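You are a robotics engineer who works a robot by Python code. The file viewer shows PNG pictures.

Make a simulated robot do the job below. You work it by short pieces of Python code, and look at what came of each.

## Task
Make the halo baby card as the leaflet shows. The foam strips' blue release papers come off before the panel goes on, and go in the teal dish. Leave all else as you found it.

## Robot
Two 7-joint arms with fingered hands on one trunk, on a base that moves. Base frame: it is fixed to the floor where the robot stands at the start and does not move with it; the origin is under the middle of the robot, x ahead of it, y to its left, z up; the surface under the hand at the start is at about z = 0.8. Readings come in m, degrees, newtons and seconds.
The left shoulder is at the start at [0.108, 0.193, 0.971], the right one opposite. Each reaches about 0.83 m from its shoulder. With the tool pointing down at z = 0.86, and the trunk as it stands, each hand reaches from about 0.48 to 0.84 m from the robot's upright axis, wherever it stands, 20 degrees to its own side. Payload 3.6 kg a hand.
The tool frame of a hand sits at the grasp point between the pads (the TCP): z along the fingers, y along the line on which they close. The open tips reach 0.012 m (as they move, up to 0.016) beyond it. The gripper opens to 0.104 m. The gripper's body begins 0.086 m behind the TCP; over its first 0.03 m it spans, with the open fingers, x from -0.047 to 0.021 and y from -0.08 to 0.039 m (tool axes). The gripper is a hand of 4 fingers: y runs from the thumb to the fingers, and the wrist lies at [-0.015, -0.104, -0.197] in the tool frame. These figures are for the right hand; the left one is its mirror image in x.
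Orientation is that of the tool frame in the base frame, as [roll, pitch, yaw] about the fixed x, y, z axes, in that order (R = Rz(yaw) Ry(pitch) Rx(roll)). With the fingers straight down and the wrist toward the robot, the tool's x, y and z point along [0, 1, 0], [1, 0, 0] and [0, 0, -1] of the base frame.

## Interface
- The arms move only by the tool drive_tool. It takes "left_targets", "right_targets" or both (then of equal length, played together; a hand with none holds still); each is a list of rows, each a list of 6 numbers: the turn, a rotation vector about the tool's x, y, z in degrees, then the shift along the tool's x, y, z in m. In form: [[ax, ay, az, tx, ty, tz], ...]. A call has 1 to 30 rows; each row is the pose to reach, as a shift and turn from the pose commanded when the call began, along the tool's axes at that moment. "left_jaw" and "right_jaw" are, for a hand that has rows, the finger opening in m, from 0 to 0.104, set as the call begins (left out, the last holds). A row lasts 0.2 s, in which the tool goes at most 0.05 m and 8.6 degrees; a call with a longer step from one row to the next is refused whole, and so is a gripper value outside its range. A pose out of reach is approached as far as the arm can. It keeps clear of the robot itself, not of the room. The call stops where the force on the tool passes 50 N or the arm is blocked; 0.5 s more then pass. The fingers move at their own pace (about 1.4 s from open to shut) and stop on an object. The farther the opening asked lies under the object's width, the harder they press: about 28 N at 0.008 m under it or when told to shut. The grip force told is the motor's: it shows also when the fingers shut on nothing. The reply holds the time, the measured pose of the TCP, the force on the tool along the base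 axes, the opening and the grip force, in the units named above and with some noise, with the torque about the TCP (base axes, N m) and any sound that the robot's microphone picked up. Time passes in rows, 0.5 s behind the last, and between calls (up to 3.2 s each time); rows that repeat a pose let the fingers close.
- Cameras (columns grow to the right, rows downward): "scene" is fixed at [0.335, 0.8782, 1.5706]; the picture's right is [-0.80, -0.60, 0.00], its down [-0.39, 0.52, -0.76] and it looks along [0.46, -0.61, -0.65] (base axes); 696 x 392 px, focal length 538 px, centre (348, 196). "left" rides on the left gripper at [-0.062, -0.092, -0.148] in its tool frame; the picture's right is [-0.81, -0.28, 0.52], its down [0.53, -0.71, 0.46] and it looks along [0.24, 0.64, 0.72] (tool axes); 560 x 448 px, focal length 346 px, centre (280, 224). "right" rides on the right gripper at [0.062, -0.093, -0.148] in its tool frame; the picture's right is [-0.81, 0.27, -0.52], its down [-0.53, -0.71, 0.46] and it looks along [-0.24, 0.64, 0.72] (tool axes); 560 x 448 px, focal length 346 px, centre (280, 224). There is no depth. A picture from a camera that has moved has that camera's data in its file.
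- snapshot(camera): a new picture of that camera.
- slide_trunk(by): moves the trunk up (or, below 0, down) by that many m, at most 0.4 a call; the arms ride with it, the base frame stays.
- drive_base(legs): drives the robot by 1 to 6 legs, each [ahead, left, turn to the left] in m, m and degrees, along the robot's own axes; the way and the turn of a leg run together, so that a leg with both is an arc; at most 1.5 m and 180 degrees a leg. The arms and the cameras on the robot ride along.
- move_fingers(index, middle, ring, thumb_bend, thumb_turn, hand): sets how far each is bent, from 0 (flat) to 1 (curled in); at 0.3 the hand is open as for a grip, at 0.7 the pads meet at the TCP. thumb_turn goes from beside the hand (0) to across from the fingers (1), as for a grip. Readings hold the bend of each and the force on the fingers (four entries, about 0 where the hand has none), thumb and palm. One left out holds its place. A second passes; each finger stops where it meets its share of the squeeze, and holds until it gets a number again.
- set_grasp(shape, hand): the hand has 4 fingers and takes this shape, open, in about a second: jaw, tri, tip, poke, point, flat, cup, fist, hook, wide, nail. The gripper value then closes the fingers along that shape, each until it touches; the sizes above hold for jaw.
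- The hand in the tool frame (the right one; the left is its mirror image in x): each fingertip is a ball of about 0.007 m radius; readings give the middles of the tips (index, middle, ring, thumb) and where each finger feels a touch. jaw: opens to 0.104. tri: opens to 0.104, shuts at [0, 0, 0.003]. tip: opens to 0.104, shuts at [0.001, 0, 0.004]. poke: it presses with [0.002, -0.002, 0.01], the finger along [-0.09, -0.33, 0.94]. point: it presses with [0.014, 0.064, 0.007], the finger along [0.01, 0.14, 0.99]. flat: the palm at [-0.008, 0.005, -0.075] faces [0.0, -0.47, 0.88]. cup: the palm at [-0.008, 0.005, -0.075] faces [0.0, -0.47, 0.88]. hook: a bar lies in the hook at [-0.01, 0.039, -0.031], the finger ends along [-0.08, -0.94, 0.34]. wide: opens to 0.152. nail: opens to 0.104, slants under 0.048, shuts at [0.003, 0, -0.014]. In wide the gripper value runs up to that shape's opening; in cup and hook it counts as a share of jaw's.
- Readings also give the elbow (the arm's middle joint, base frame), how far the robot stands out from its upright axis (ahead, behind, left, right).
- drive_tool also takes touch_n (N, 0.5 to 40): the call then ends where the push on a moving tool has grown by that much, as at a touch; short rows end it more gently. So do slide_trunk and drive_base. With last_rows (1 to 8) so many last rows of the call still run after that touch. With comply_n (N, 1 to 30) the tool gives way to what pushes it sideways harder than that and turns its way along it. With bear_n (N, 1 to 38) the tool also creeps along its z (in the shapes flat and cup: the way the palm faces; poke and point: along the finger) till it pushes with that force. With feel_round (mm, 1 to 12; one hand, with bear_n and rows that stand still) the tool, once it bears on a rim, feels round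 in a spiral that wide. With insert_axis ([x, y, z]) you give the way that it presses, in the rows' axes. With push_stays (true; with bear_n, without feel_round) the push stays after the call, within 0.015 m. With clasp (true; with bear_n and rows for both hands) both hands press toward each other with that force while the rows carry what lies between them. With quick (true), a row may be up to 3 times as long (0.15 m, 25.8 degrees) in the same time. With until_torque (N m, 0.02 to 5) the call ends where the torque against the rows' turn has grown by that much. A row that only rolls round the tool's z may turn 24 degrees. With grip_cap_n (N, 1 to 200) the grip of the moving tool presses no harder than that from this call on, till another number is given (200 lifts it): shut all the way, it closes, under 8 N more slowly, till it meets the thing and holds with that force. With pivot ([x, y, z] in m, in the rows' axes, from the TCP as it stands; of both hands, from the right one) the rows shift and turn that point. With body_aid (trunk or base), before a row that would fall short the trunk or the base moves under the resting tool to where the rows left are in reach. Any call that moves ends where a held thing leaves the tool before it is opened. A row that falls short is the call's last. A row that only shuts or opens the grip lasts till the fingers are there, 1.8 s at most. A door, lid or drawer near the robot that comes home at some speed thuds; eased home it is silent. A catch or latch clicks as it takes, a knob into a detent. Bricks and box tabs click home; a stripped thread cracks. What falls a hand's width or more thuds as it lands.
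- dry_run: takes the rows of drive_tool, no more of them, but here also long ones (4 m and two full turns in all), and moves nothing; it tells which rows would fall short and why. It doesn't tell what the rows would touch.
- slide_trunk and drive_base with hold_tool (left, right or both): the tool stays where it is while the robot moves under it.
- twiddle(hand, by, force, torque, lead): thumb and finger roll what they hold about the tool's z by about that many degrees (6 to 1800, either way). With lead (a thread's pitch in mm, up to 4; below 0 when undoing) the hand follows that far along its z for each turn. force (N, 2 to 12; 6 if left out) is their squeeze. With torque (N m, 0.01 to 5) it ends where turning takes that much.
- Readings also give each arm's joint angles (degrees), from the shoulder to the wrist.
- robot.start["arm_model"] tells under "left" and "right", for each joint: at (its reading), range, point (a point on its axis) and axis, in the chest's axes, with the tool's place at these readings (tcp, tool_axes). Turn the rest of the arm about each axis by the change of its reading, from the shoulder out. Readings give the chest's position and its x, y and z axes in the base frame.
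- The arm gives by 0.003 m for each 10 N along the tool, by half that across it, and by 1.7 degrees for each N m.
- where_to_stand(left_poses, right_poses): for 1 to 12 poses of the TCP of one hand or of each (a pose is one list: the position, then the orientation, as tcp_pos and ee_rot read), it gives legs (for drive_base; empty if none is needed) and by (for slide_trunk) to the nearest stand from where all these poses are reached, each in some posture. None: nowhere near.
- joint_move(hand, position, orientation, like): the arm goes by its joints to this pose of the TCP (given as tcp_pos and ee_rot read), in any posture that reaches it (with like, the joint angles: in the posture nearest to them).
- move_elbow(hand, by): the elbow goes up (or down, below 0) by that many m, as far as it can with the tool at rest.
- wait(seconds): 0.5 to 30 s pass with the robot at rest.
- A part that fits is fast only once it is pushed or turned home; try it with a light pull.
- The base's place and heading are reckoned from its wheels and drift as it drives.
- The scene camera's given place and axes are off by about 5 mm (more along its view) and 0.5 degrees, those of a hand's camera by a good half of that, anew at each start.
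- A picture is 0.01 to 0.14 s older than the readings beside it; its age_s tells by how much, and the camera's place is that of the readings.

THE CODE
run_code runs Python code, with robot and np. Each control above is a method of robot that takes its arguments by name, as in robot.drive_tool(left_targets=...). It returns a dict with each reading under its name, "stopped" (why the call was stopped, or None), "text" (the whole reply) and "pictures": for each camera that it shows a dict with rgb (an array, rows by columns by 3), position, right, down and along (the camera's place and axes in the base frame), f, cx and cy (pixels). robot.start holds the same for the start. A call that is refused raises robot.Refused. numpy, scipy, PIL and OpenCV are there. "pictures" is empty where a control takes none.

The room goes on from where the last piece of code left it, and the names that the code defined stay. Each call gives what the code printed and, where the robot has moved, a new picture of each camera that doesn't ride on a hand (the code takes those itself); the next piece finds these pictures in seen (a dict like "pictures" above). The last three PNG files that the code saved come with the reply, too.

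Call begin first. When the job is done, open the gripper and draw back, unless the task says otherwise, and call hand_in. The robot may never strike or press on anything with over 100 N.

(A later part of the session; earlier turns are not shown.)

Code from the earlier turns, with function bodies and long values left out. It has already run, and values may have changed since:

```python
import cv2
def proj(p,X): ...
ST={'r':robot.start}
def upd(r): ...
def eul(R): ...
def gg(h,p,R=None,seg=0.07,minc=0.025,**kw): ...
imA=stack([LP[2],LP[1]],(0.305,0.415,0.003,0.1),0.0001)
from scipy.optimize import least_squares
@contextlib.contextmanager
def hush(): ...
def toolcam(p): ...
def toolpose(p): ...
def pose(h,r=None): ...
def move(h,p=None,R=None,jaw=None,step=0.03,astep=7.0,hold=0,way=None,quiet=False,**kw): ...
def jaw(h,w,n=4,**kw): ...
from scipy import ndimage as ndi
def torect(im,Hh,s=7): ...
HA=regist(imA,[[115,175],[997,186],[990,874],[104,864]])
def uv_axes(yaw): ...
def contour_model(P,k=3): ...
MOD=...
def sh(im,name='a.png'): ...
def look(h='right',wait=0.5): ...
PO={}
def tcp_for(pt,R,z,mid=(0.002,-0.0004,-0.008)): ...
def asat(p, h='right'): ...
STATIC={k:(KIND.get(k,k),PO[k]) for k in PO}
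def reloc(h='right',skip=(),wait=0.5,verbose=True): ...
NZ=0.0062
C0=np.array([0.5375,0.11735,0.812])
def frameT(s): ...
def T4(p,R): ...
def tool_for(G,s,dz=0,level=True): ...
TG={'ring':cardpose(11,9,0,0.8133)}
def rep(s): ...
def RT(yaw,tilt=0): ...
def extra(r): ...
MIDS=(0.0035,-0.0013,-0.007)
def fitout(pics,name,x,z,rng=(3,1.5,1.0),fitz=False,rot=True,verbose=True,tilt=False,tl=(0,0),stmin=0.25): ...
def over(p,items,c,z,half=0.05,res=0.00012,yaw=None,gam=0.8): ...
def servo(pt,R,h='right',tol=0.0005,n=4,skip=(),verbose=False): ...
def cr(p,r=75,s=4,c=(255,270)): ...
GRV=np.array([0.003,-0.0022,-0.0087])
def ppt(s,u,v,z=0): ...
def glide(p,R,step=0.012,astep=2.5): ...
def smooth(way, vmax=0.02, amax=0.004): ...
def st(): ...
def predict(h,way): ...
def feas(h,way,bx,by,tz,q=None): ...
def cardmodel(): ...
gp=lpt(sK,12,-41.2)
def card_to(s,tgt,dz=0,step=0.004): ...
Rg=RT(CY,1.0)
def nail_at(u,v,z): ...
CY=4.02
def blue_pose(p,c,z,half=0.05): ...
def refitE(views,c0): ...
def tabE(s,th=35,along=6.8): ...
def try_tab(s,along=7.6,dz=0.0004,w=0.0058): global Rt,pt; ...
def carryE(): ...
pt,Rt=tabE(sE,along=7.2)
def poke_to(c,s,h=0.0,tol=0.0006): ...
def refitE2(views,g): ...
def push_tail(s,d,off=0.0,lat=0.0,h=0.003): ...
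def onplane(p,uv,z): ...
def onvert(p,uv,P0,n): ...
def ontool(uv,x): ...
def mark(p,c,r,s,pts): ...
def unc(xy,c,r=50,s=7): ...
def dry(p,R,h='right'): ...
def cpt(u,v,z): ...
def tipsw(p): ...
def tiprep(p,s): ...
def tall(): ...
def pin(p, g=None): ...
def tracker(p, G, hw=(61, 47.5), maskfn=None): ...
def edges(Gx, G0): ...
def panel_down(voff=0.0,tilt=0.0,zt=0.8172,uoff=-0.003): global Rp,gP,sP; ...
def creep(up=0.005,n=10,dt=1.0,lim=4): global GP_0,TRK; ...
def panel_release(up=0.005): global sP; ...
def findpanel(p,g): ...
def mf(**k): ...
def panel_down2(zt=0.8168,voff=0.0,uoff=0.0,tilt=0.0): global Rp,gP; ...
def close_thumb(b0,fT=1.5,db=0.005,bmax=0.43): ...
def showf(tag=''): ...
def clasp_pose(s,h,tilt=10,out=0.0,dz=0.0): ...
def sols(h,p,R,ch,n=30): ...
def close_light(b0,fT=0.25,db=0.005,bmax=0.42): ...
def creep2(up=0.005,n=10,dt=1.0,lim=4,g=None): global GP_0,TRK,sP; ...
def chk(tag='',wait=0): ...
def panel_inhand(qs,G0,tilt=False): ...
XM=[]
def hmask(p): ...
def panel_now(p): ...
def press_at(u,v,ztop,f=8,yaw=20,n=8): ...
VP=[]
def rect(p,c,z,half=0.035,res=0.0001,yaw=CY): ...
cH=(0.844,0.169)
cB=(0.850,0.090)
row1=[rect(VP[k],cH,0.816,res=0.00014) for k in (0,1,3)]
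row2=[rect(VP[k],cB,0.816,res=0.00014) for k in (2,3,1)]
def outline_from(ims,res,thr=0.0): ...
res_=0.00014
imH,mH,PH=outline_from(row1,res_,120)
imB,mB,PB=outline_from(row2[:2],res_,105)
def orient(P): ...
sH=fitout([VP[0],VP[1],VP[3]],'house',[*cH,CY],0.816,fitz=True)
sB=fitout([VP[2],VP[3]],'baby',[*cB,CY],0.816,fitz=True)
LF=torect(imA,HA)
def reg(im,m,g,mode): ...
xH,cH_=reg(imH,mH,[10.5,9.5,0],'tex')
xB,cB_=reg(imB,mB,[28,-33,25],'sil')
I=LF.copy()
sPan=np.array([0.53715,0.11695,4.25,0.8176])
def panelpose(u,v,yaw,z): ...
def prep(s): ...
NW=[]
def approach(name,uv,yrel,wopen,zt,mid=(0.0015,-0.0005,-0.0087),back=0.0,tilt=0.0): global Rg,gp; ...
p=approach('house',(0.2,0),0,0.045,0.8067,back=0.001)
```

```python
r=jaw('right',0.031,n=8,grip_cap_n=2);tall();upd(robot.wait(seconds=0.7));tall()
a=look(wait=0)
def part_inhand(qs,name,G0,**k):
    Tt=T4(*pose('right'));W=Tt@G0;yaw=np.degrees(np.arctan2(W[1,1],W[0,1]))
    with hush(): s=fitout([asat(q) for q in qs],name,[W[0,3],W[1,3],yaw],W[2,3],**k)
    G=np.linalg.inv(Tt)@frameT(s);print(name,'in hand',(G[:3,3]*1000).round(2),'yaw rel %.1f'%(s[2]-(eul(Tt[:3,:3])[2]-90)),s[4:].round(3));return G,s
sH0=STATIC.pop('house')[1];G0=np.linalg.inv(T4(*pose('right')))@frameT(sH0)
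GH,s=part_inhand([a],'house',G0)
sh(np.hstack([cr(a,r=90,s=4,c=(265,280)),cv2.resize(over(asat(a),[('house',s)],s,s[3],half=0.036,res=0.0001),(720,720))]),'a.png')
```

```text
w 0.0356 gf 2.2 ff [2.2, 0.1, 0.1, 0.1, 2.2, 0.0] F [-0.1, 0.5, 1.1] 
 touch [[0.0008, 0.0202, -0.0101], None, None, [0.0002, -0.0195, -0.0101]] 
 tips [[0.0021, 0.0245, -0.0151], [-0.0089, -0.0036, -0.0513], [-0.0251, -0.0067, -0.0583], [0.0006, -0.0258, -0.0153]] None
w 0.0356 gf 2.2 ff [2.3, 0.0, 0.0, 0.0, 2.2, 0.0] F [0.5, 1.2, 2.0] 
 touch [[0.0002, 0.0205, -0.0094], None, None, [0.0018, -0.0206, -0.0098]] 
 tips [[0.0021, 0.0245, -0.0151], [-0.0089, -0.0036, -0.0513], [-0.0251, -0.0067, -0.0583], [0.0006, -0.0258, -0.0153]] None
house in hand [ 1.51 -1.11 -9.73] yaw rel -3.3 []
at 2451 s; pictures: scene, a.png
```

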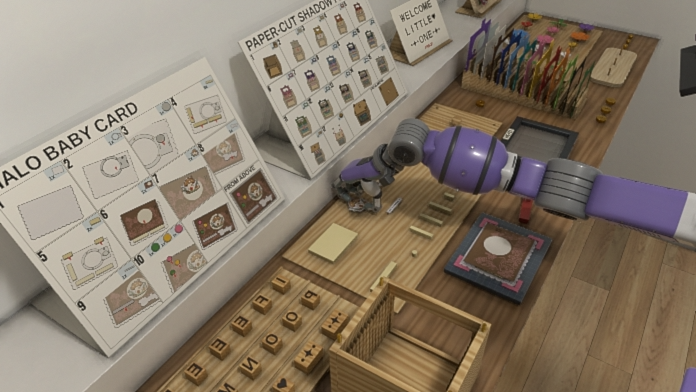

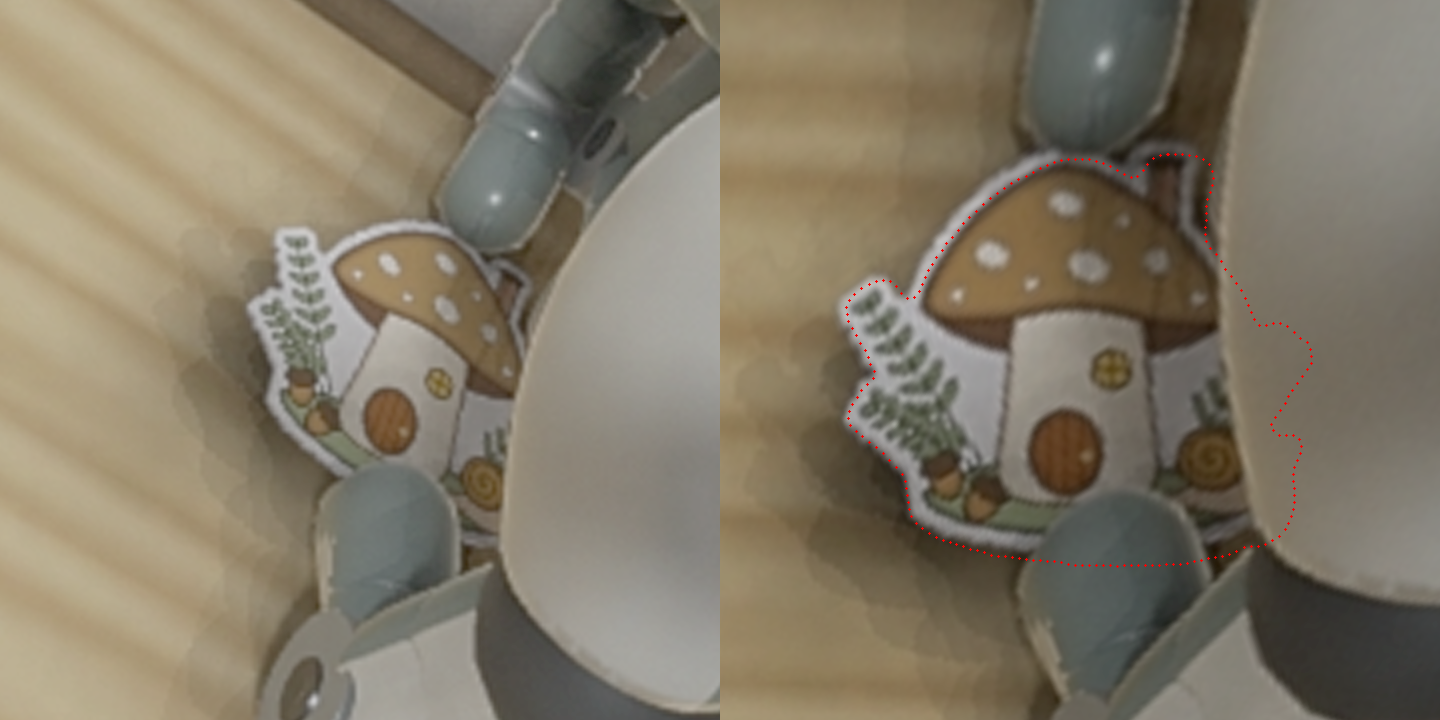

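```python
TEX={'house':(imH,mH),'baby':(imB,mB)}
def texfit(ps,name,s0,free=(0,1,2),verbose=True,mask=True):
    im,m=TEX[name];n=im.shape[0];yy,xx=np.nonzero(cv2.dilate(m.astype(np.uint8),np.ones((5,5),np.uint8)));k=(yy%2==0)&(xx%2==0);yy,xx=yy[k],xx[k]
    U=np.c_[(xx-n/2)*0.14,-(yy-n/2)*0.14]/1000;s0=np.r_[s0,np.zeros(6-len(s0))].astype(float);sc=np.array([1e-3,1e-3,1,1e-3,0.02,0.02]);x=np.zeros(len(free))
    def S(x):
        s=s0.copy();s[list(free)]+=x*sc[list(free)];return s
    def uvs(p,s):
        T=frameT(s);return proj(p,T[:3,3]+U@T[:3,:2].T)
    for sg in (2.0,0.7):
        ref=np.sqrt(cv2.GaussianBlur(im,(0,0),sg*3.3)[yy,xx]);I=[np.sqrt(cv2.GaussianBlur(p['rgb'].astype(np.float32),(0,0),sg)) for p in ps]
        oks=[]
        for p in ps:
            q=uvs(p,S(x));hm=cv2.dilate(hmask(p),np.ones((3,3),np.uint8));qi=np.clip(q.astype(int),0,[559,447]);oks.append(((hm[qi[:,1],qi[:,0]]==0)|(not mask))&(q[:,0]>1)&(q[:,0]<558)&(q[:,1]>1)&(q[:,1]<446))
        def res(x):
            out=[]
            for p,Ii,ok in zip(ps,I,oks):
                q=uvs(p,S(x))[ok];t=np.stack([ndi.map_coordinates(Ii[...,c],[q[:,1]-0.5,q[:,0]-0.5],order=1) for c in range(3)],1)
                A=np.c_[np.ones(ok.sum()),U[ok]*30]
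                for c in range(3):
                    B=A*ref[ok,c:c+1];B=np.c_[B,np.ones(ok.sum())];w=np.linalg.lstsq(B,t[:,c],rcond=None)[0];out.append((t[:,c]-B@w)/t[:,c].std())
            return np.concatenate(out)
        so=least_squares(res,x,loss='soft_l1',f_scale=0.3,diff_step=None,x_scale=1.0,jac='3-point');x=so.x
    s=S(x)
    if verbose: print('tex',name,s.round(4),'rms %.2f n %d'%(np.sqrt(np.mean(so.fun**2)),sum(o.sum() for o in oks)))
    return s
def part_inhand(qs,name,G0,free=(0,1,2)):
    Tt=T4(*pose('right'));W=Tt@G0;yaw=np.degrees(np.arctan2(W[1,1],W[0,1]))
    s=texfit([asat(q) for q in qs],name,[W[0,3],W[1,3],yaw,W[2,3],W[2,0],W[2,1]],free)
    G=np.linalg.inv(Tt)@frameT(s);print(name,'in hand',(G[:3,3]*1000).round(2),'yaw rel %.1f'%(s[2]-(eul(Tt[:3,:3])[2]-90)),'tilt deg',np.degrees(s[4:]).round(1));return G,s
GH,s=part_inhand([a],'house',G0)
def slow_lift(n=6,up=0.010):
    Rc=pose('right')[1];log=[st()]
    for k in range(n): glide(pose('right')[0]+[0,0,0.0006],Rc);log.append(st())
    glide(pose('right')[0]+[0,0,up-n*0.0006],Rc,step=0.002);log.append(st());print(log)
slow_lift();b=look();tall()
GH,s=part_inhand([b],'house',GH,(0,1,2,3));GH2,s2=part_inhand([b],'house',GH,(0,1,2,3,4,5))
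sh(np.hstack([cr(b,r=90,s=4,c=(265,280)),cv2.resize(over(asat(b),[('house',s)],s,s[3],half=0.036,res=0.0001),(720,720))]),'a.png')
```

```text
tex house [ 0.8436  0.1688  3.7264  0.816   0.     -0.    ] rms 0.34 n 13069
house in hand [ 2.01  0.18 -9.74] yaw rel -0.7 tilt deg [ 0. -0.]
[(0.0356, 2.2, 2.3, 2.2), (0.0356, 2.0, 2.0, 1.4), (0.0353, 2.2, 1.7, 1.3), (0.0352, 1.9, 1.5, 0.9), (0.0341, 1.9, 2.2, 0.8), (0.0333, 2.2, 2.5, 1.4), (0.0329, 1.9, 2.6, 2.4), (0.0329, 1.6, 2.7, 2.5)]
w 0.0329 gf 1.8 ff [2.7, 0.0, 0.0, 0.0, 2.4, 0.0] F [-0.5, 0.2, 0.3] 
 touch [[0.0009, 0.0199, -0.008], None, None, [0.0027, -0.0211, -0.0083]] 
 tips [[0.0025, 0.0236, -0.0124], [-0.0089, -0.0036, -0.0513], [-0.0251, -0.0067, -0.0583], [0.0007, -0.0252, -0.0149]] None
tex house [0.844  0.1685 3.6851 0.8235 0.     0.    ] rms 0.32 n 12954
house in hand [ 1.7  0.5 -7.2] yaw rel -0.7 tilt deg [0. 0.]
tex house [ 0.8437  0.1686  3.6493  0.8238 -0.0014 -0.0077] rms 0.32 n 12981
house in hand [ 1.84  0.23 -7.58] yaw rel -0.7 tilt deg [-0.1 -0.4]
at 2455 s; pictures: scene, a.png
```

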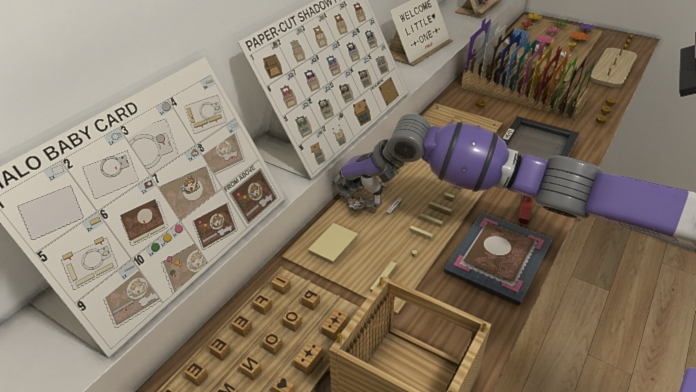

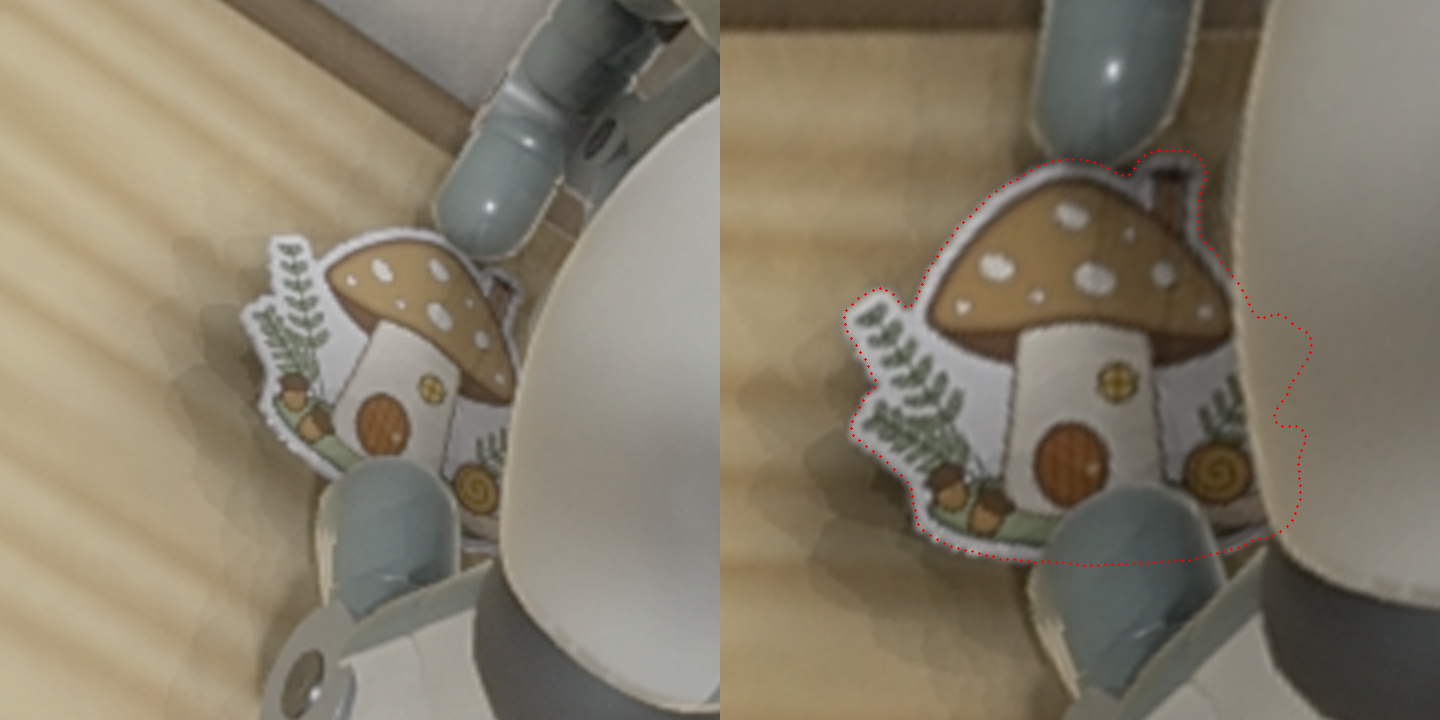

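```python
def level(G):
    # drop the fitted tilt
    Tt=T4(*pose('right'));W=Tt@G;yaw=np.degrees(np.arctan2(W[1,1],W[0,1]));return np.linalg.inv(Tt)@frameT([W[0,3],W[1,3],yaw,W[2,3]])
def setmask(name,G,q):
    P=MOD[name][:,:2]+MOD[name][:,2:4]*1.5;XM[:]=[proj(toolcam(q),G[:3,3]+(P/1000)@G[:3,:2].T)]
def part_now(p,G,t):
    W=T4(*toolpose(p))@G;s=np.array([W[0,3],W[1,3],np.degrees(np.arctan2(W[1,1],W[0,1])),W[2,3]]);d=np.r_[s[:2]-TG[t][:2],0]
    print(prep(s),'top %.4f'%s[3],'| off mm',(d[:2]*1000).round(2),'yaw %.2f'%(s[2]-TG[t][2]));return d,s[2]-TG[t][2]
def carry_to(name,t,G,zc=0.835,vmax=0.014):
    global pt,Rt
    pc,Rc=pose('right');pt,Rt=tool_for(G,TG[t]);y=eul(Rt)[2]-90;Rt=RT(y)
    pt=TG[t][[0,1,3]]-Rt@G[:3,3];print(pt,y)
    smooth([(np.array([pc[0]-0.012,pc[1],zc]),Rc),(np.array([pt[0]+0.02,pt[1],zc]),Rt),(pt+[0,0,0.012],Rt)],vmax=vmax);print(st())
    return look()
GH=level(GH2)
q=carry_to('house','house',GH)
GH2,s2=part_inhand([q],'house',GH,(0,1,2,3,4,5));GH=level(GH2);setmask('house',GH,q)
p=reloc();part_now(p,GH,'house')
pt=TG['house'][[0,1,3]]-Rt@GH[:3,3]
p=servo(pt+[0,0,0.004],Rt);part_now(p,GH,'house');tall()
sh(over(p,[('house',TG['house']+[0,0,0,0.004]),STATIC['panel']],TG['house'],0.8176,half=0.05,res=0.00011),'a.png')
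```

```text
[0.5468 0.1047 0.811 ] 4.9899769678235515
(0.0327, 2.1, 3.0, 2.8)
tex house [ 0.547   0.1065  4.1726  0.8309 -0.0095 -0.0105] rms 0.31 n 12924
house in hand [ 2.02 -0.1  -8.04] yaw rel -0.8 tilt deg [-0.5 -0.6]
camfit n 1177 d [ 1.64 -1.91  1.64 -1.78  0.53  0.07] sd [0.08 0.17 0.14] tool [0.5463 0.1049 0.823 ] cmd [0.5473 0.1045 0.8228]
u 10.7 v 8.1 yaw -0.1 top 0.8310 | off mm [-0.81  0.39] yaw -0.10
servo err mm [-0.34 -0.47  0.21] its 1
u 11.6 v 8.5 yaw -0.1 top 0.8228 | off mm [-0.36 -0.49] yaw -0.07
w 0.0327 gf 2.1 ff [3.1, 0.0, 0.0, 0.1, 2.9, 0.0] F [0.1, -1.0, 0.1] 
 touch [[0.0007, 0.0202, -0.0081], None, None, [0.0039, -0.0206, -0.0081]] 
 tips [[0.0025, 0.0236, -0.0124], [-0.0089, -0.0036, -0.0513], [-0.0251, -0.0067, -0.0583], [0.0007, -0.0252, -0.0149]] None
at 2465 s; pictures: scene, a.png
```

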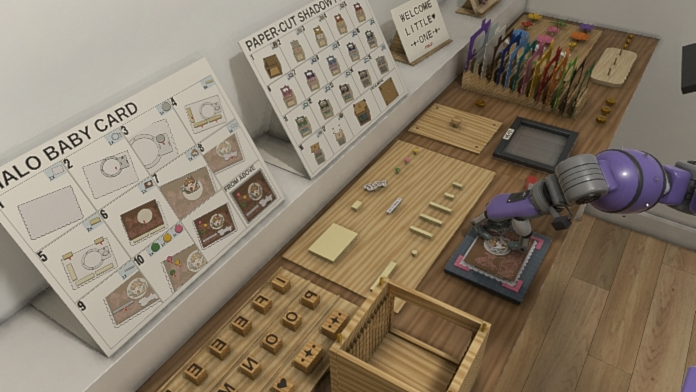

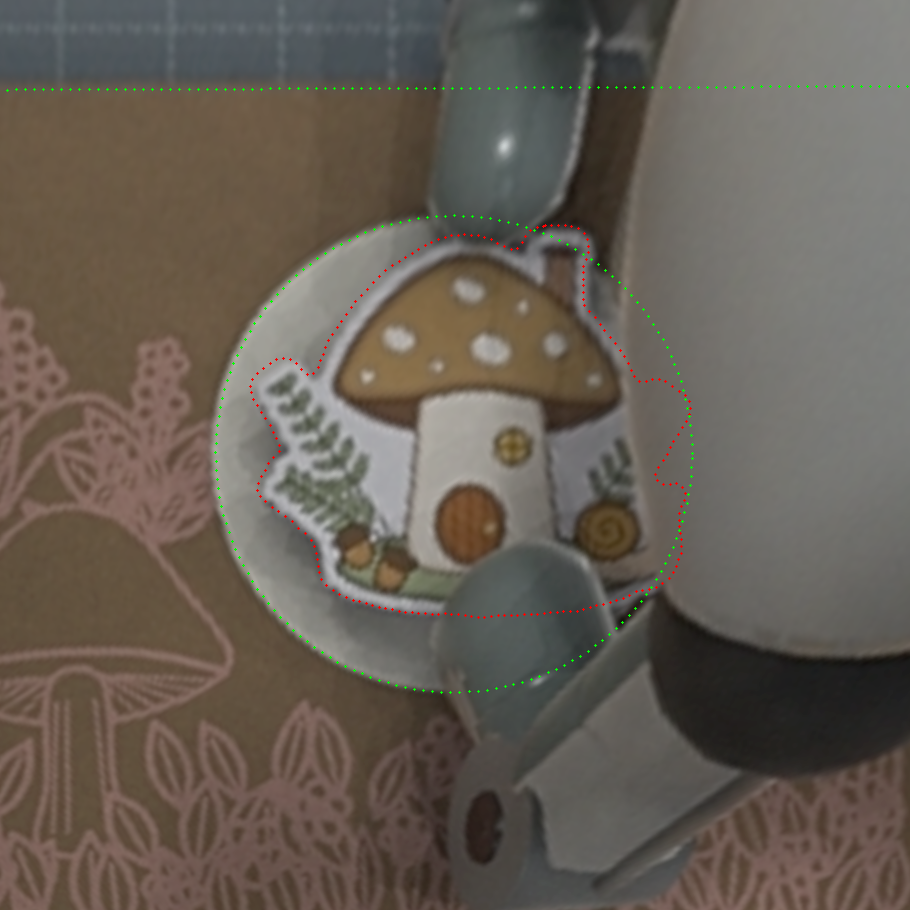

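```python
def setdown(G,t,zrel,wopen,tol=0.0004):
    pc,Rc=pose('right');tg=pt.copy();tg[2]=zrel
    for z in np.arange(pc[2]-0.0008,zrel-0.0003,-0.0008):
        r=move('right',[tg[0],tg[1],z],Rt,quiet=True);r=upd(robot.wait(seconds=0.5));print('z %.4f'%z,r['right_mean force'],r['right_finger forces'],r.get('right_touch'))
        if r['right_mean force'][2]>0.9: move('right',[tg[0],tg[1],z+0.0008],Rt,quiet=True);print('contact');break
    for k in range(4):
        p=reloc(verbose=False);d,dy=part_now(p,G,t)
        if np.abs(d).max()<tol: break
        pc,Rc=pose('right');move('right',pc-0.6*d,Rt,quiet=True)
    print('tool z %.4f'%toolpose(p)[0][2])
    if np.abs(d).max()<0.001:
        r=jaw('right',wopen,n=6);print('opened',st(),extra(r)[1:]);return look()
q=setdown(GH,'house',0.8124,0.043)
if q is not None: sh(cr(q,r=110,s=4,c=(265,290)),'a.png')
```

```text
z 0.8140 [-0.15, -0.19, 0.15] [3.1, 0.1, 0.0, 0.0, 2.7, 0.0] [[0.0004, 0.0197, -0.0083], None, None, [0.0046, -0.021, -0.008]]
z 0.8132 [-0.39, -0.4, 0.04] [3.1, 0.0, 0.0, 0.0, 2.8, 0.0] [[0.0, 0.0195, -0.0076], None, None, [0.0046, -0.0212, -0.0079]]
z 0.8124 [0.29, 0.81, -0.06] [3.7, 0.0, 0.0, 0.1, 2.9, 0.0] [[0.0006, 0.0202, -0.0073], None, None, [0.0037, -0.0208, -0.0083]]
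u 11.0 v 9.3 yaw -0.1 top 0.8202 | off mm [0.38 0.12] yaw -0.09
tool z 0.8121
opened (0.0424, 0.1, 0.5, 0.1) []
at 2471 s; pictures: scene, a.png
```

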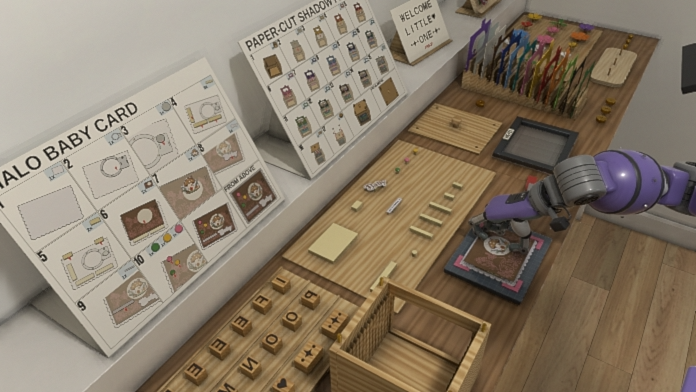

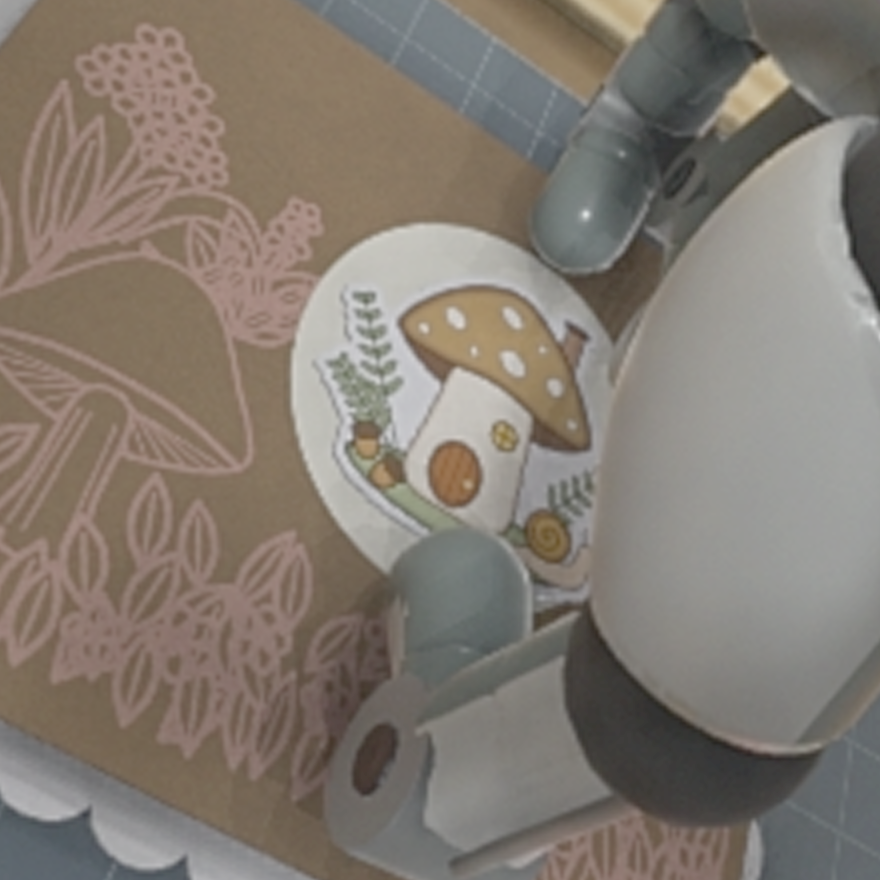

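```python
XM[:]=[]
p=reloc();tall()
s=texfit([p],'house',TG['house']+[-0.002,0,0,0]);print(prep(s))
s2=texfit([p],'house',s,(0,1,2,3,4,5));print(prep(s2))
print(rep(fitout([p],'panel',sPan[:3],0.8176,rng=(1.5,1))))
sh(over(p,[('house',TG['house']),STATIC['panel']],TG['house'],0.8186,half=0.05,res=0.00011),'a.png')
```

```text
camfit n 1218 d [ 1.48 -1.44  1.86 -1.69  0.67  0.01] sd [0.07 0.16 0.13] tool [0.5475 0.1047 0.8121] cmd [0.5475 0.1046 0.8121]
w 0.0422 gf 0.0 ff [0.6, 0.1, 0.0, 0.0, 0.0, 0.0] F [0.5, 0.4, 0.6] 
 touch [[0.0051, 0.0248, -0.0061], None, None, None] 
 tips [[0.0011, 0.0283, -0.0141], [-0.0089, -0.0036, -0.0513], [-0.0251, -0.0067, -0.0583], [0.001, -0.0286, -0.0148]] None
tex house [0.5469 0.1067 3.9233 0.8186 0.     0.    ] rms 0.31 n 14699
u 11.0 v 8.9 yaw -0.3
tex house [ 0.5467  0.1068  4.0081  0.8189 -0.0087 -0.0033] rms 0.31 n 14633
u 10.9 v 8.7 yaw -0.2
fit panel [0.5372 0.117  4.2292 0.8176] n 372 med 0.32
u 0.2 v 0.3 yaw 0.2
at 2471 s; pictures: scene, a.png
```

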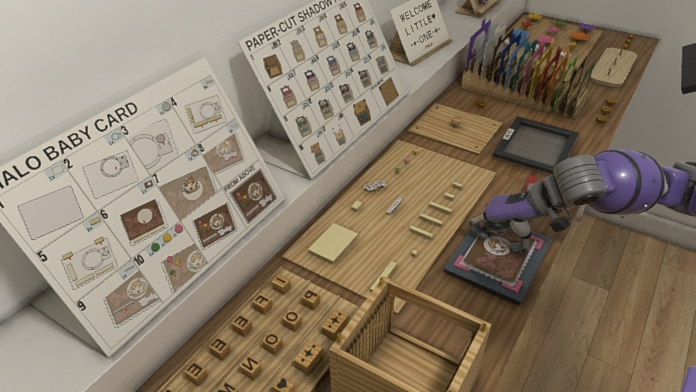

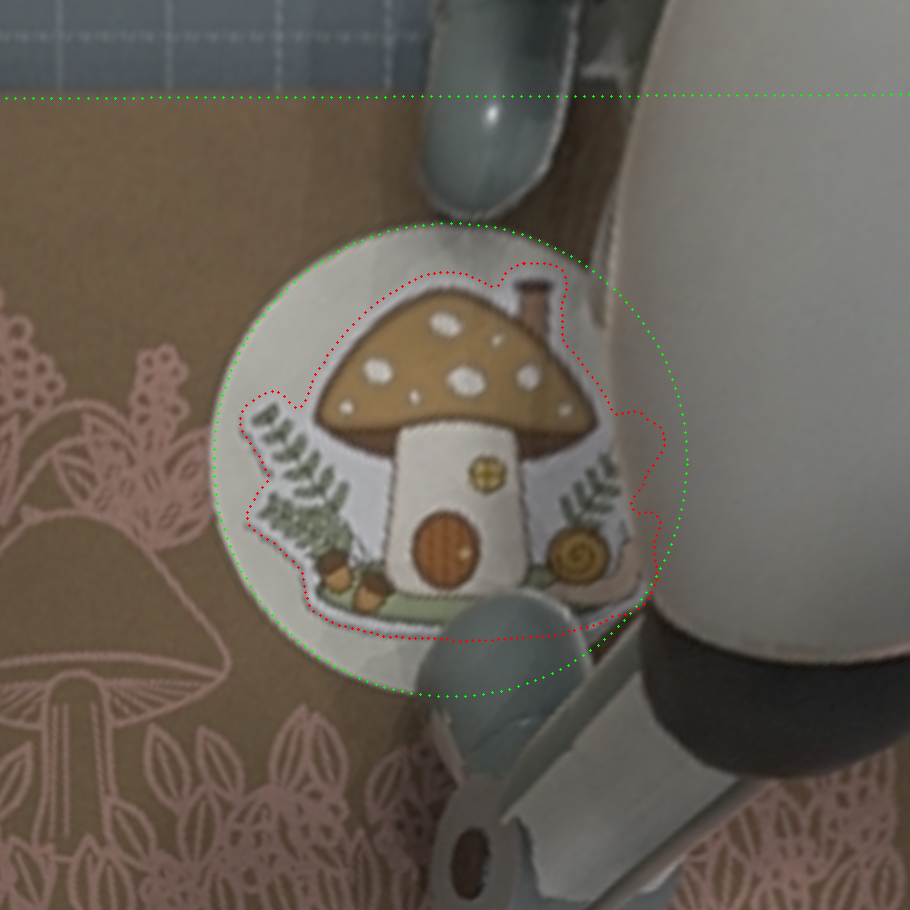

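```python
STATIC['house']=('house',s[:4])
def rise_press(pts,ztop,f=7):
    pc,Rc=pose('right');move('right',pc+[0,0,0.004],Rc,step=0.002,quiet=True);move('right',pc+[0,0,0.045],Rc,step=0.012,quiet=True)
    upd(robot.set_grasp(shape='tip',hand='right'));jaw('right',0.0,n=8,grip_cap_n=5);reloc(verbose=False)
    for u,v in pts: press_at(u,v,ztop,f=f,yaw=float(np.clip(eul(Rc)[2]-90,-10,40)))
    pc,Rc=pose('right');move('right',pc+[0,0,0.035],Rc,step=0.012,quiet=True)
    upd(robot.set_grasp(shape='nail',hand='right'));jaw('right',0.02,n=5,grip_cap_n=200)
    with hush(): assert gg('right',[0.575,0.075,0.865],RT(15),seg=0.1)
    return reloc()
p=rise_press([(11,7)],0.8186)
s=texfit([p],'house',STATIC['house'][1]);print(prep(s));print(rep(fitout([p],'panel',sPan[:3],0.8176,rng=(1.5,1))))
sh(over(p,[('house',TG['house']),('baby',TG['baby'])],C0,0.8183,half=0.085,res=0.0002),'a.png')
```

```text
(11, 7) z 0.8299 F [-0.4, -1.0, 6.8] [-0.97, -0.28, 5.87] None []
camfit n 1260 d [ 1.64 -1.29 -0.2  -0.37  0.48 -0.64] sd [0.12 0.23 0.15] tool [0.5743 0.0742 0.8629] cmd [0.5753 0.0746 0.8642]
tex house [0.5468 0.1065 3.9235 0.8186 0.     0.    ] rms 0.35 n 18736
u 11.2 v 8.8 yaw -0.3
fit panel [0.5372 0.117  4.199  0.8176] n 470 med 0.30
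u 0.3 v 0.4 yaw 0.2
at 2491 s; pictures: scene, a.png
```

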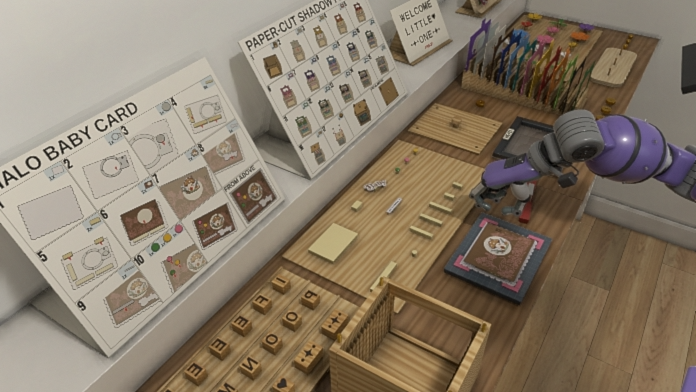

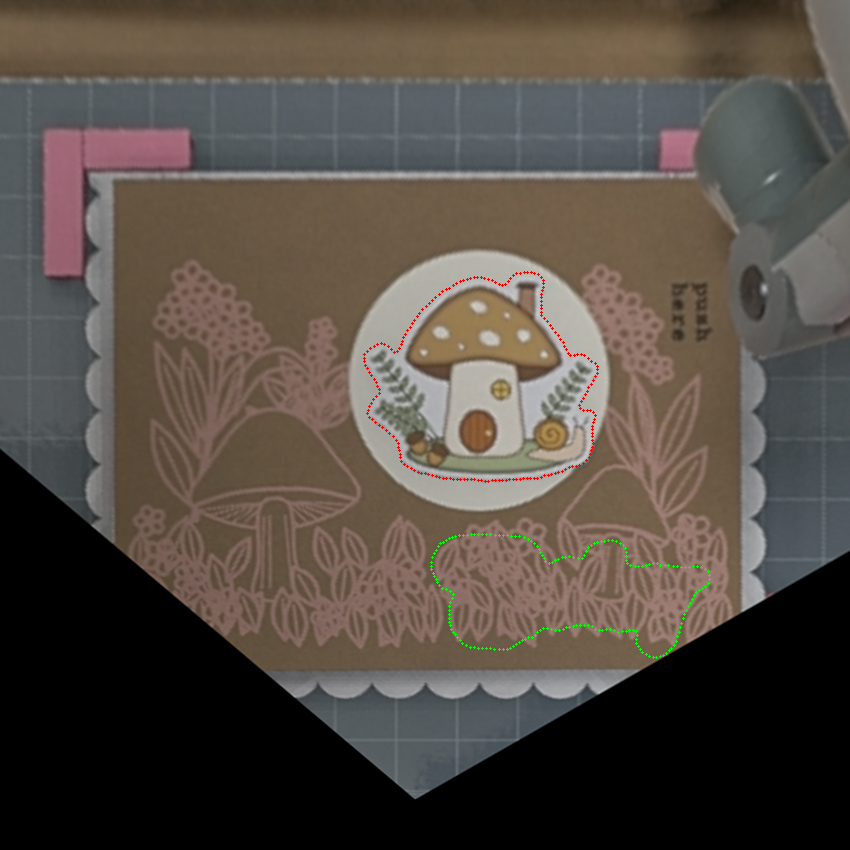

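```python
sB_=STATIC['baby'][1];Rg=RT(sB_[2]-28);g_=tcp_for(ppt(sB_,-14.06,6.79),Rg,0.8067,(0.002,-0.0005,-0.0087));print(g_)
with hush(): assert gg('right',[0.72,0.10,0.87],RT(-10),seg=0.1)
print(dry(g_+[-0.01,0,0.055],Rg));print(dry(g_,Rg))
predict('right',[(g_+[-0.01,0,0.055],Rg),(g_,Rg)])
for nm in ('green','pink','yellow'):
    print(nm,dry(np.r_[PO[nm][:2],0.807],RT(4)))
print(ST['r']['trunk travel left (down, up)'])
```

```text
[0.8553 0.1024 0.8067]
every row is in reach
every row is in reach
[0.845 0.102 0.862] err 0.0000 clear 0.223 elbow [0.465 0.07  1.011] [112.  12. -47.  39.  25. -75.  41.]
[0.855 0.102 0.807] err 0.0000 clear 0.210 elbow [0.466 0.095 1.006] [111.   7. -47.  25.  25. -64.  40.]
green every row is in reach
pink right hand would fall short: row 5 (row 5: the arm is stretched; short by 0.008 m and 1.0 degrees; the last pose is in reach with the trunk moved by -0.05 m; with body_aid the robot looks for a place from which the rows are in reach)
yellow right hand would fall short: row 6 (row 6: the arm is stretched; short by 0.027 m and 2.0 degrees; the last pose is in reach with the trunk moved by -0.1 m; with body_aid the robot looks for a place from which the rows are in reach)
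[-0.289, 0.248]
at 2493 s; pictures: scene
```

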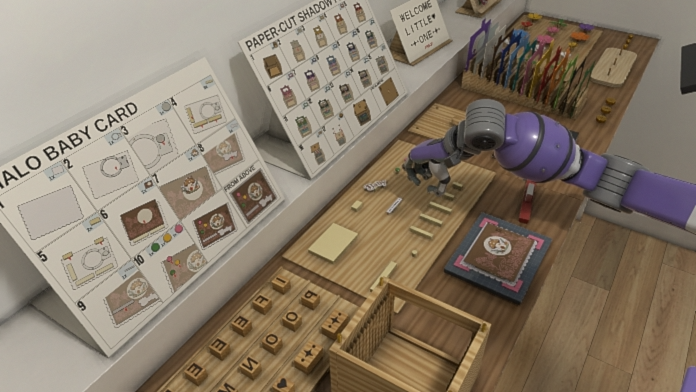

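```python
p=approach('baby',(-14.06,6.79),-28,0.027,0.8069,mid=(0.002,-0.0006,-0.0087))
sh(cr(p,r=90,s=5,c=(265,285)),'a.png')
```

```text
servo err mm [-1.76  0.37 -0.41] its 3
servo err mm [ 0.06 -0.32 -0.06] its 0
w 0.0271 gf 0.0 ff [0.0, 0.0, 0.1, 0.1, 0.0, 0.0] F [-0.5, 0.2, -0.5] 
 touch None 
 tips [[0.0026, 0.0206, -0.0142], [-0.0076, -0.0038, -0.047], [-0.0246, -0.0067, -0.054], [0.0024, -0.0223, -0.0154]] None
[[-4.3, 25.8, 5.1], [-24.3, -12.2, 6.2]]
at 2506 s; pictures: scene, a.png
```

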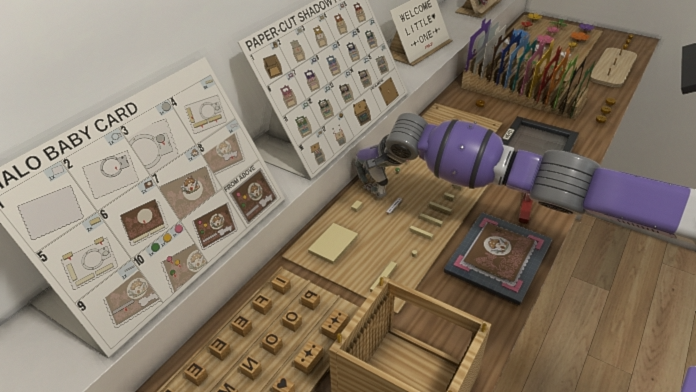

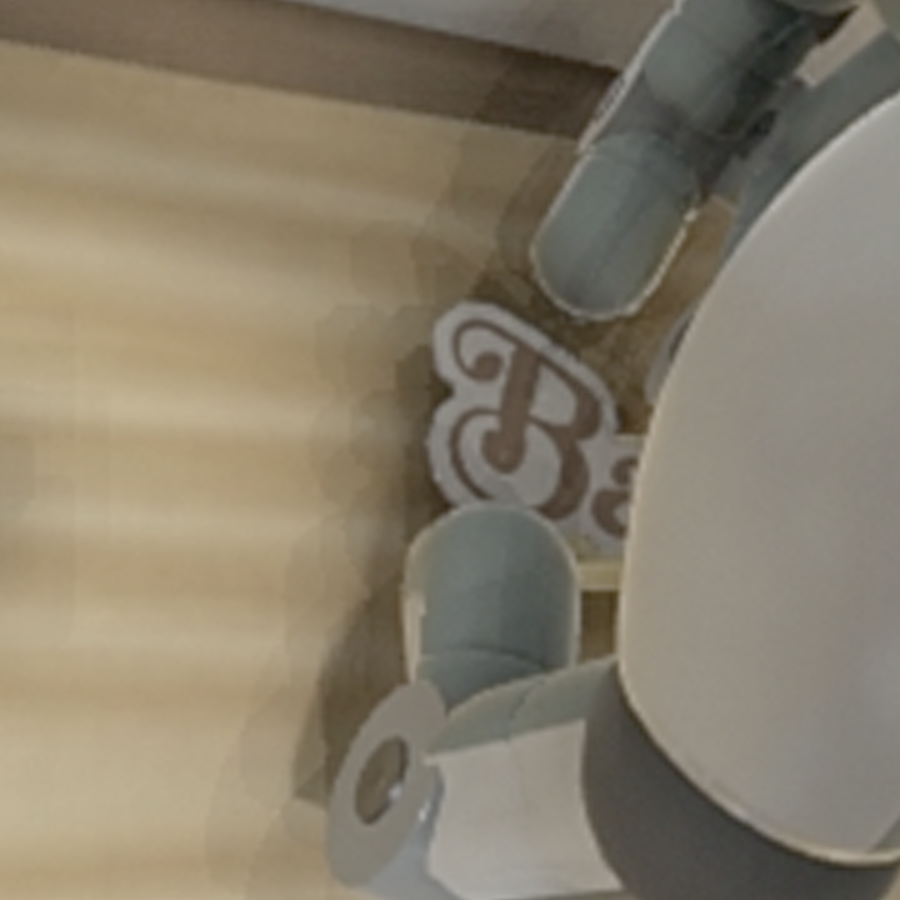

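```python
pc,Rc=pose('right');move('right',[pc[0],pc[1],0.8074],Rg,quiet=True)
r=jaw('right',0.0135,n=8,grip_cap_n=1.5);tall();upd(robot.wait(seconds=0.7));tall()
a=look(wait=0)
sB0=STATIC.pop('baby')[1];G0=np.linalg.inv(T4(*pose('right')))@frameT(sB0)
GB,s=part_inhand([a],'baby',G0)
sh(np.hstack([cr(a,r=90,s=4,c=(265,280)),cv2.resize(over(asat(a),[('baby',s)],s,s[3],half=0.036,res=0.0001),(720,720))]),'a.png')
```

```text
w 0.0182 gf 1.3 ff [1.3, 0.0, 0.0, 0.0, 1.7, 0.0] F [-0.7, -1.3, 1.6] 
 touch [[-0.0019, 0.0103, -0.0078], None, None, [-0.0007, -0.0116, -0.007]] 
 tips [[0.0027, 0.0158, -0.013], [-0.0087, -0.0039, -0.0501], [-0.0257, -0.0075, -0.0579], [0.0018, -0.0178, -0.015]] None
w 0.0182 gf 1.3 ff [1.3, 0.0, 0.0, 0.0, 1.6, 0.0] F [-0.3, -0.4, 1.8] 
 touch [[-0.0019, 0.0102, -0.0082], None, None, [-0.0013, -0.0122, -0.009]] 
 tips [[0.0027, 0.0158, -0.013], [-0.0087, -0.0039, -0.0501], [-0.0257, -0.0075, -0.0579], [0.0018, -0.0178, -0.015]] None
tex baby [ 0.8496  0.0902  3.8322  0.816  -0.      0.    ] rms 0.32 n 3912
baby in hand [-13.14  -0.62  -8.6 ] yaw rel 27.8 tilt deg [-0.  0.]
at 2509 s; pictures: scene, a.png
```

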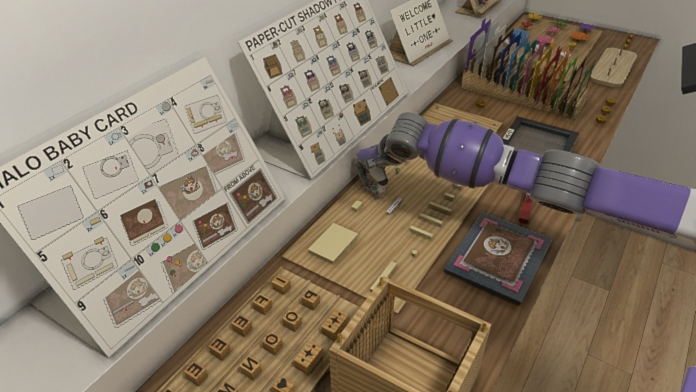

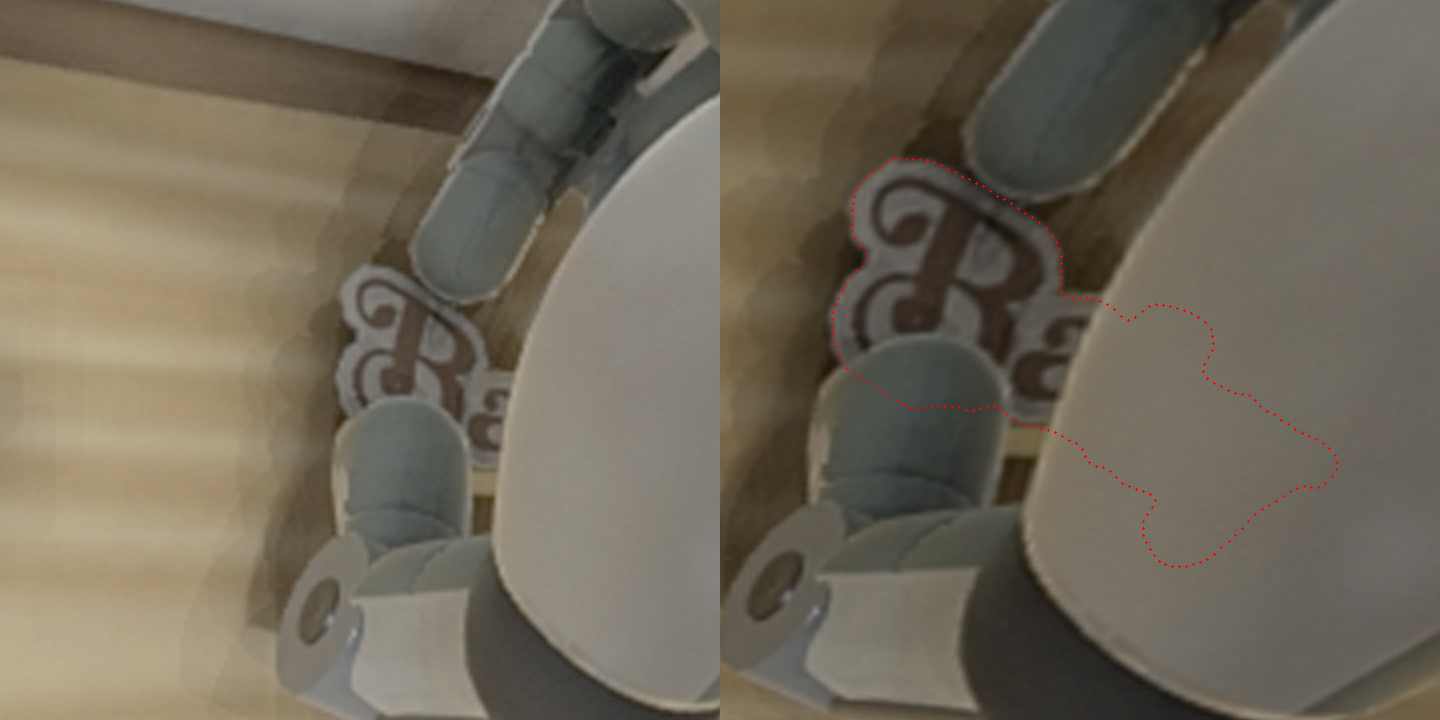

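```python
slow_lift(n=6,up=0.005);b=look();tall()
GB1,s=part_inhand([b],'baby',GB,(0,1,2,3));GB2,s2=part_inhand([b],'baby',GB1,(0,1,2,3,4,5))
sh(np.hstack([cr(b,r=90,s=4,c=(265,280)),cv2.resize(over(asat(b),[('baby',s2)],s,s[3],half=0.036,res=0.0001),(720,720))]),'a.png')
```

```text
[(0.0182, 1.3, 1.3, 1.6), (0.0182, 2.1, 1.4, 1.7), (0.0178, 1.9, 0.7, 1.8), (0.0178, 1.5, 1.5, 1.5), (0.018, 1.4, 1.8, 1.7), (0.018, 1.7, 1.7, 1.8), (0.018, 0.9, 1.8, 1.7), (0.018, 2.0, 1.8, 1.7)]
w 0.018 gf 0.9 ff [1.8, 0.0, 0.0, 0.1, 1.8, 0.1] F [0.7, 0.2, -0.1] 
 touch [[-0.001, 0.0101, -0.0085], None, None, [-0.0014, -0.0119, -0.0071]] 
 tips [[0.003, 0.0147, -0.0135], [-0.0087, -0.0039, -0.0501], [-0.0257, -0.0075, -0.0579], [0.0018, -0.0178, -0.015]] None
tex baby [ 0.8498  0.0898  4.543   0.8202 -0.      0.    ] rms 0.32 n 3819
baby in hand [-13.48  -0.19  -7.78] yaw rel 28.5 tilt deg [-0.  0.]
tex baby [0.8498 0.0897 4.5548 0.8202 0.0039 0.0038] rms 0.33 n 3887
baby in hand [-13.49  -0.17  -7.76] yaw rel 28.5 tilt deg [0.2 0.2]
at 2513 s; pictures: scene, a.png
```

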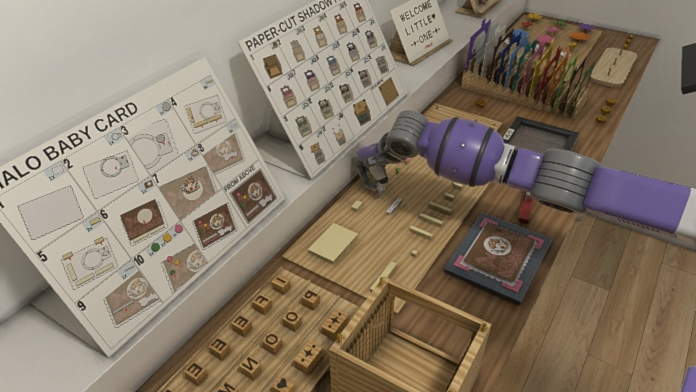

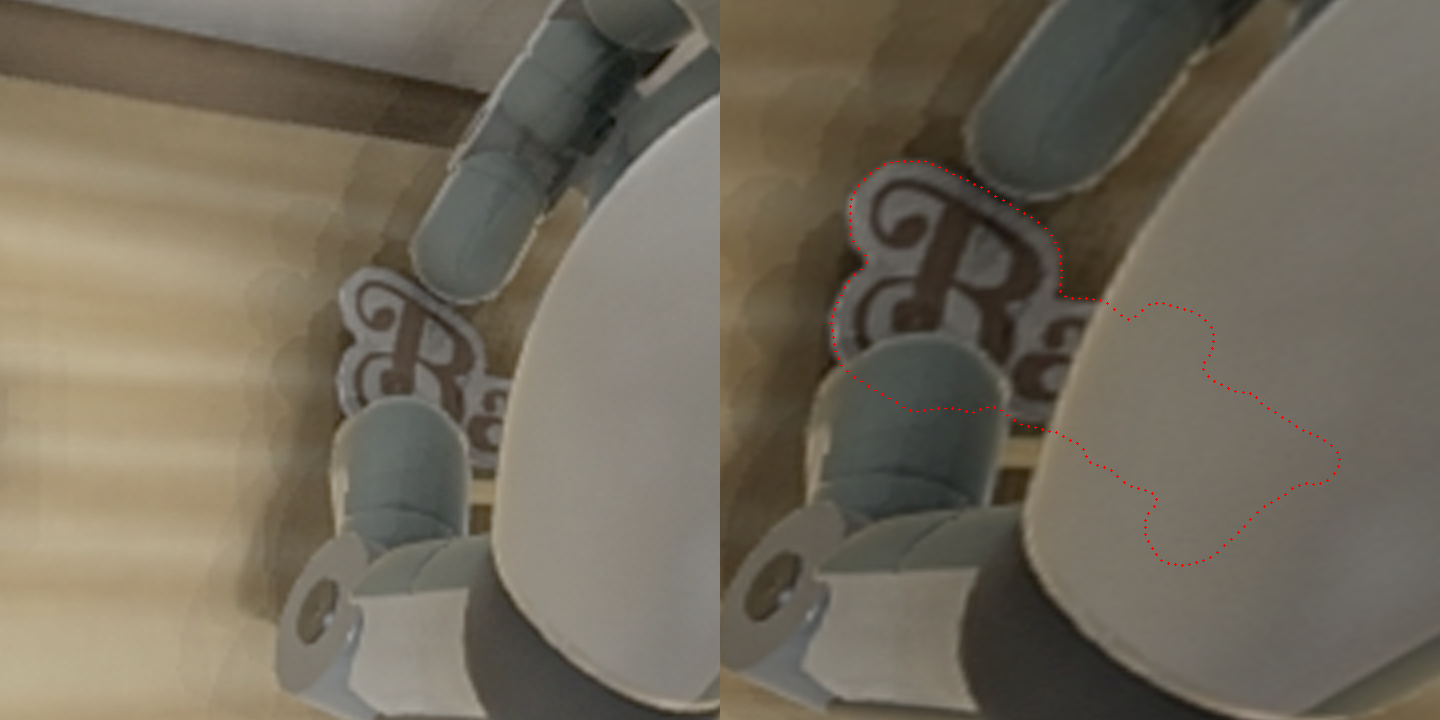

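```python
b=look(wait=2);GB2,s2=part_inhand([b],'baby',GB2,(0,1,2,3,4,5));print(st())
assert abs(s2[4])<0.04 and abs(s2[5])<0.04
GB=level(GB2)
q=carry_to('baby','baby',GB,zc=0.828,vmax=0.011)
qs=[q,look()]
GB2,s2=part_inhand(qs,'baby',GB,(0,1,2,3,4,5));GB=level(GB2);setmask('baby',GB,q)
p=reloc();part_now(p,GB,'baby')
sh(over(p,[('baby',TG['baby']+[0,0,0,0.012]),STATIC['panel']],TG['baby'],0.8176,half=0.06,res=0.00014),'a.png')
```

```text
tex baby [0.85   0.0895 4.4384 0.8199 0.0073 0.0035] rms 0.33 n 3890
baby in hand [-13.63   0.04  -7.46] yaw rel 28.4 tilt deg [0.4 0.2]
(0.018, 1.5, 1.8, 1.8)
[0.5054 0.0996 0.8111] 3.846299030413448
right pos [0.7798, 0.1085, 0.8288] rot [180.0, -0.1, 71.8] F [0.6, 0.2, -0.5] w 0.015 gf 1.5 ff [0.1, 0.0, 0.0, 0.0, 0.0, 0.0] el [0.4259, 0.007, 0.945] stop stopped in row 11 (right hand): the held thing left the tool; the commanded pose is now the measured one
(0.0144, 0.0, 0.1, 0.0)
tex baby [ 0.5074  0.093  25.8209  0.8419  0.2323 -2.2949] rms 0.30 n 12944
baby in hand [ -7.15   1.82 -19.16] yaw rel 21.9 tilt deg [  13.3 -131.5]
camfit n 949 d [ 0.37 -0.26  1.37 -1.8   1.01  0.36] sd [0.12 0.19 0.25] tool [0.504  0.1013 0.8222] cmd [0.5051 0.1    0.8227]
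u 20.2 v -32.5 yaw -5.1 top 0.8413 | off mm [-0.16  8.36] yaw -33.10
at 2523 s; pictures: scene, a.png
```

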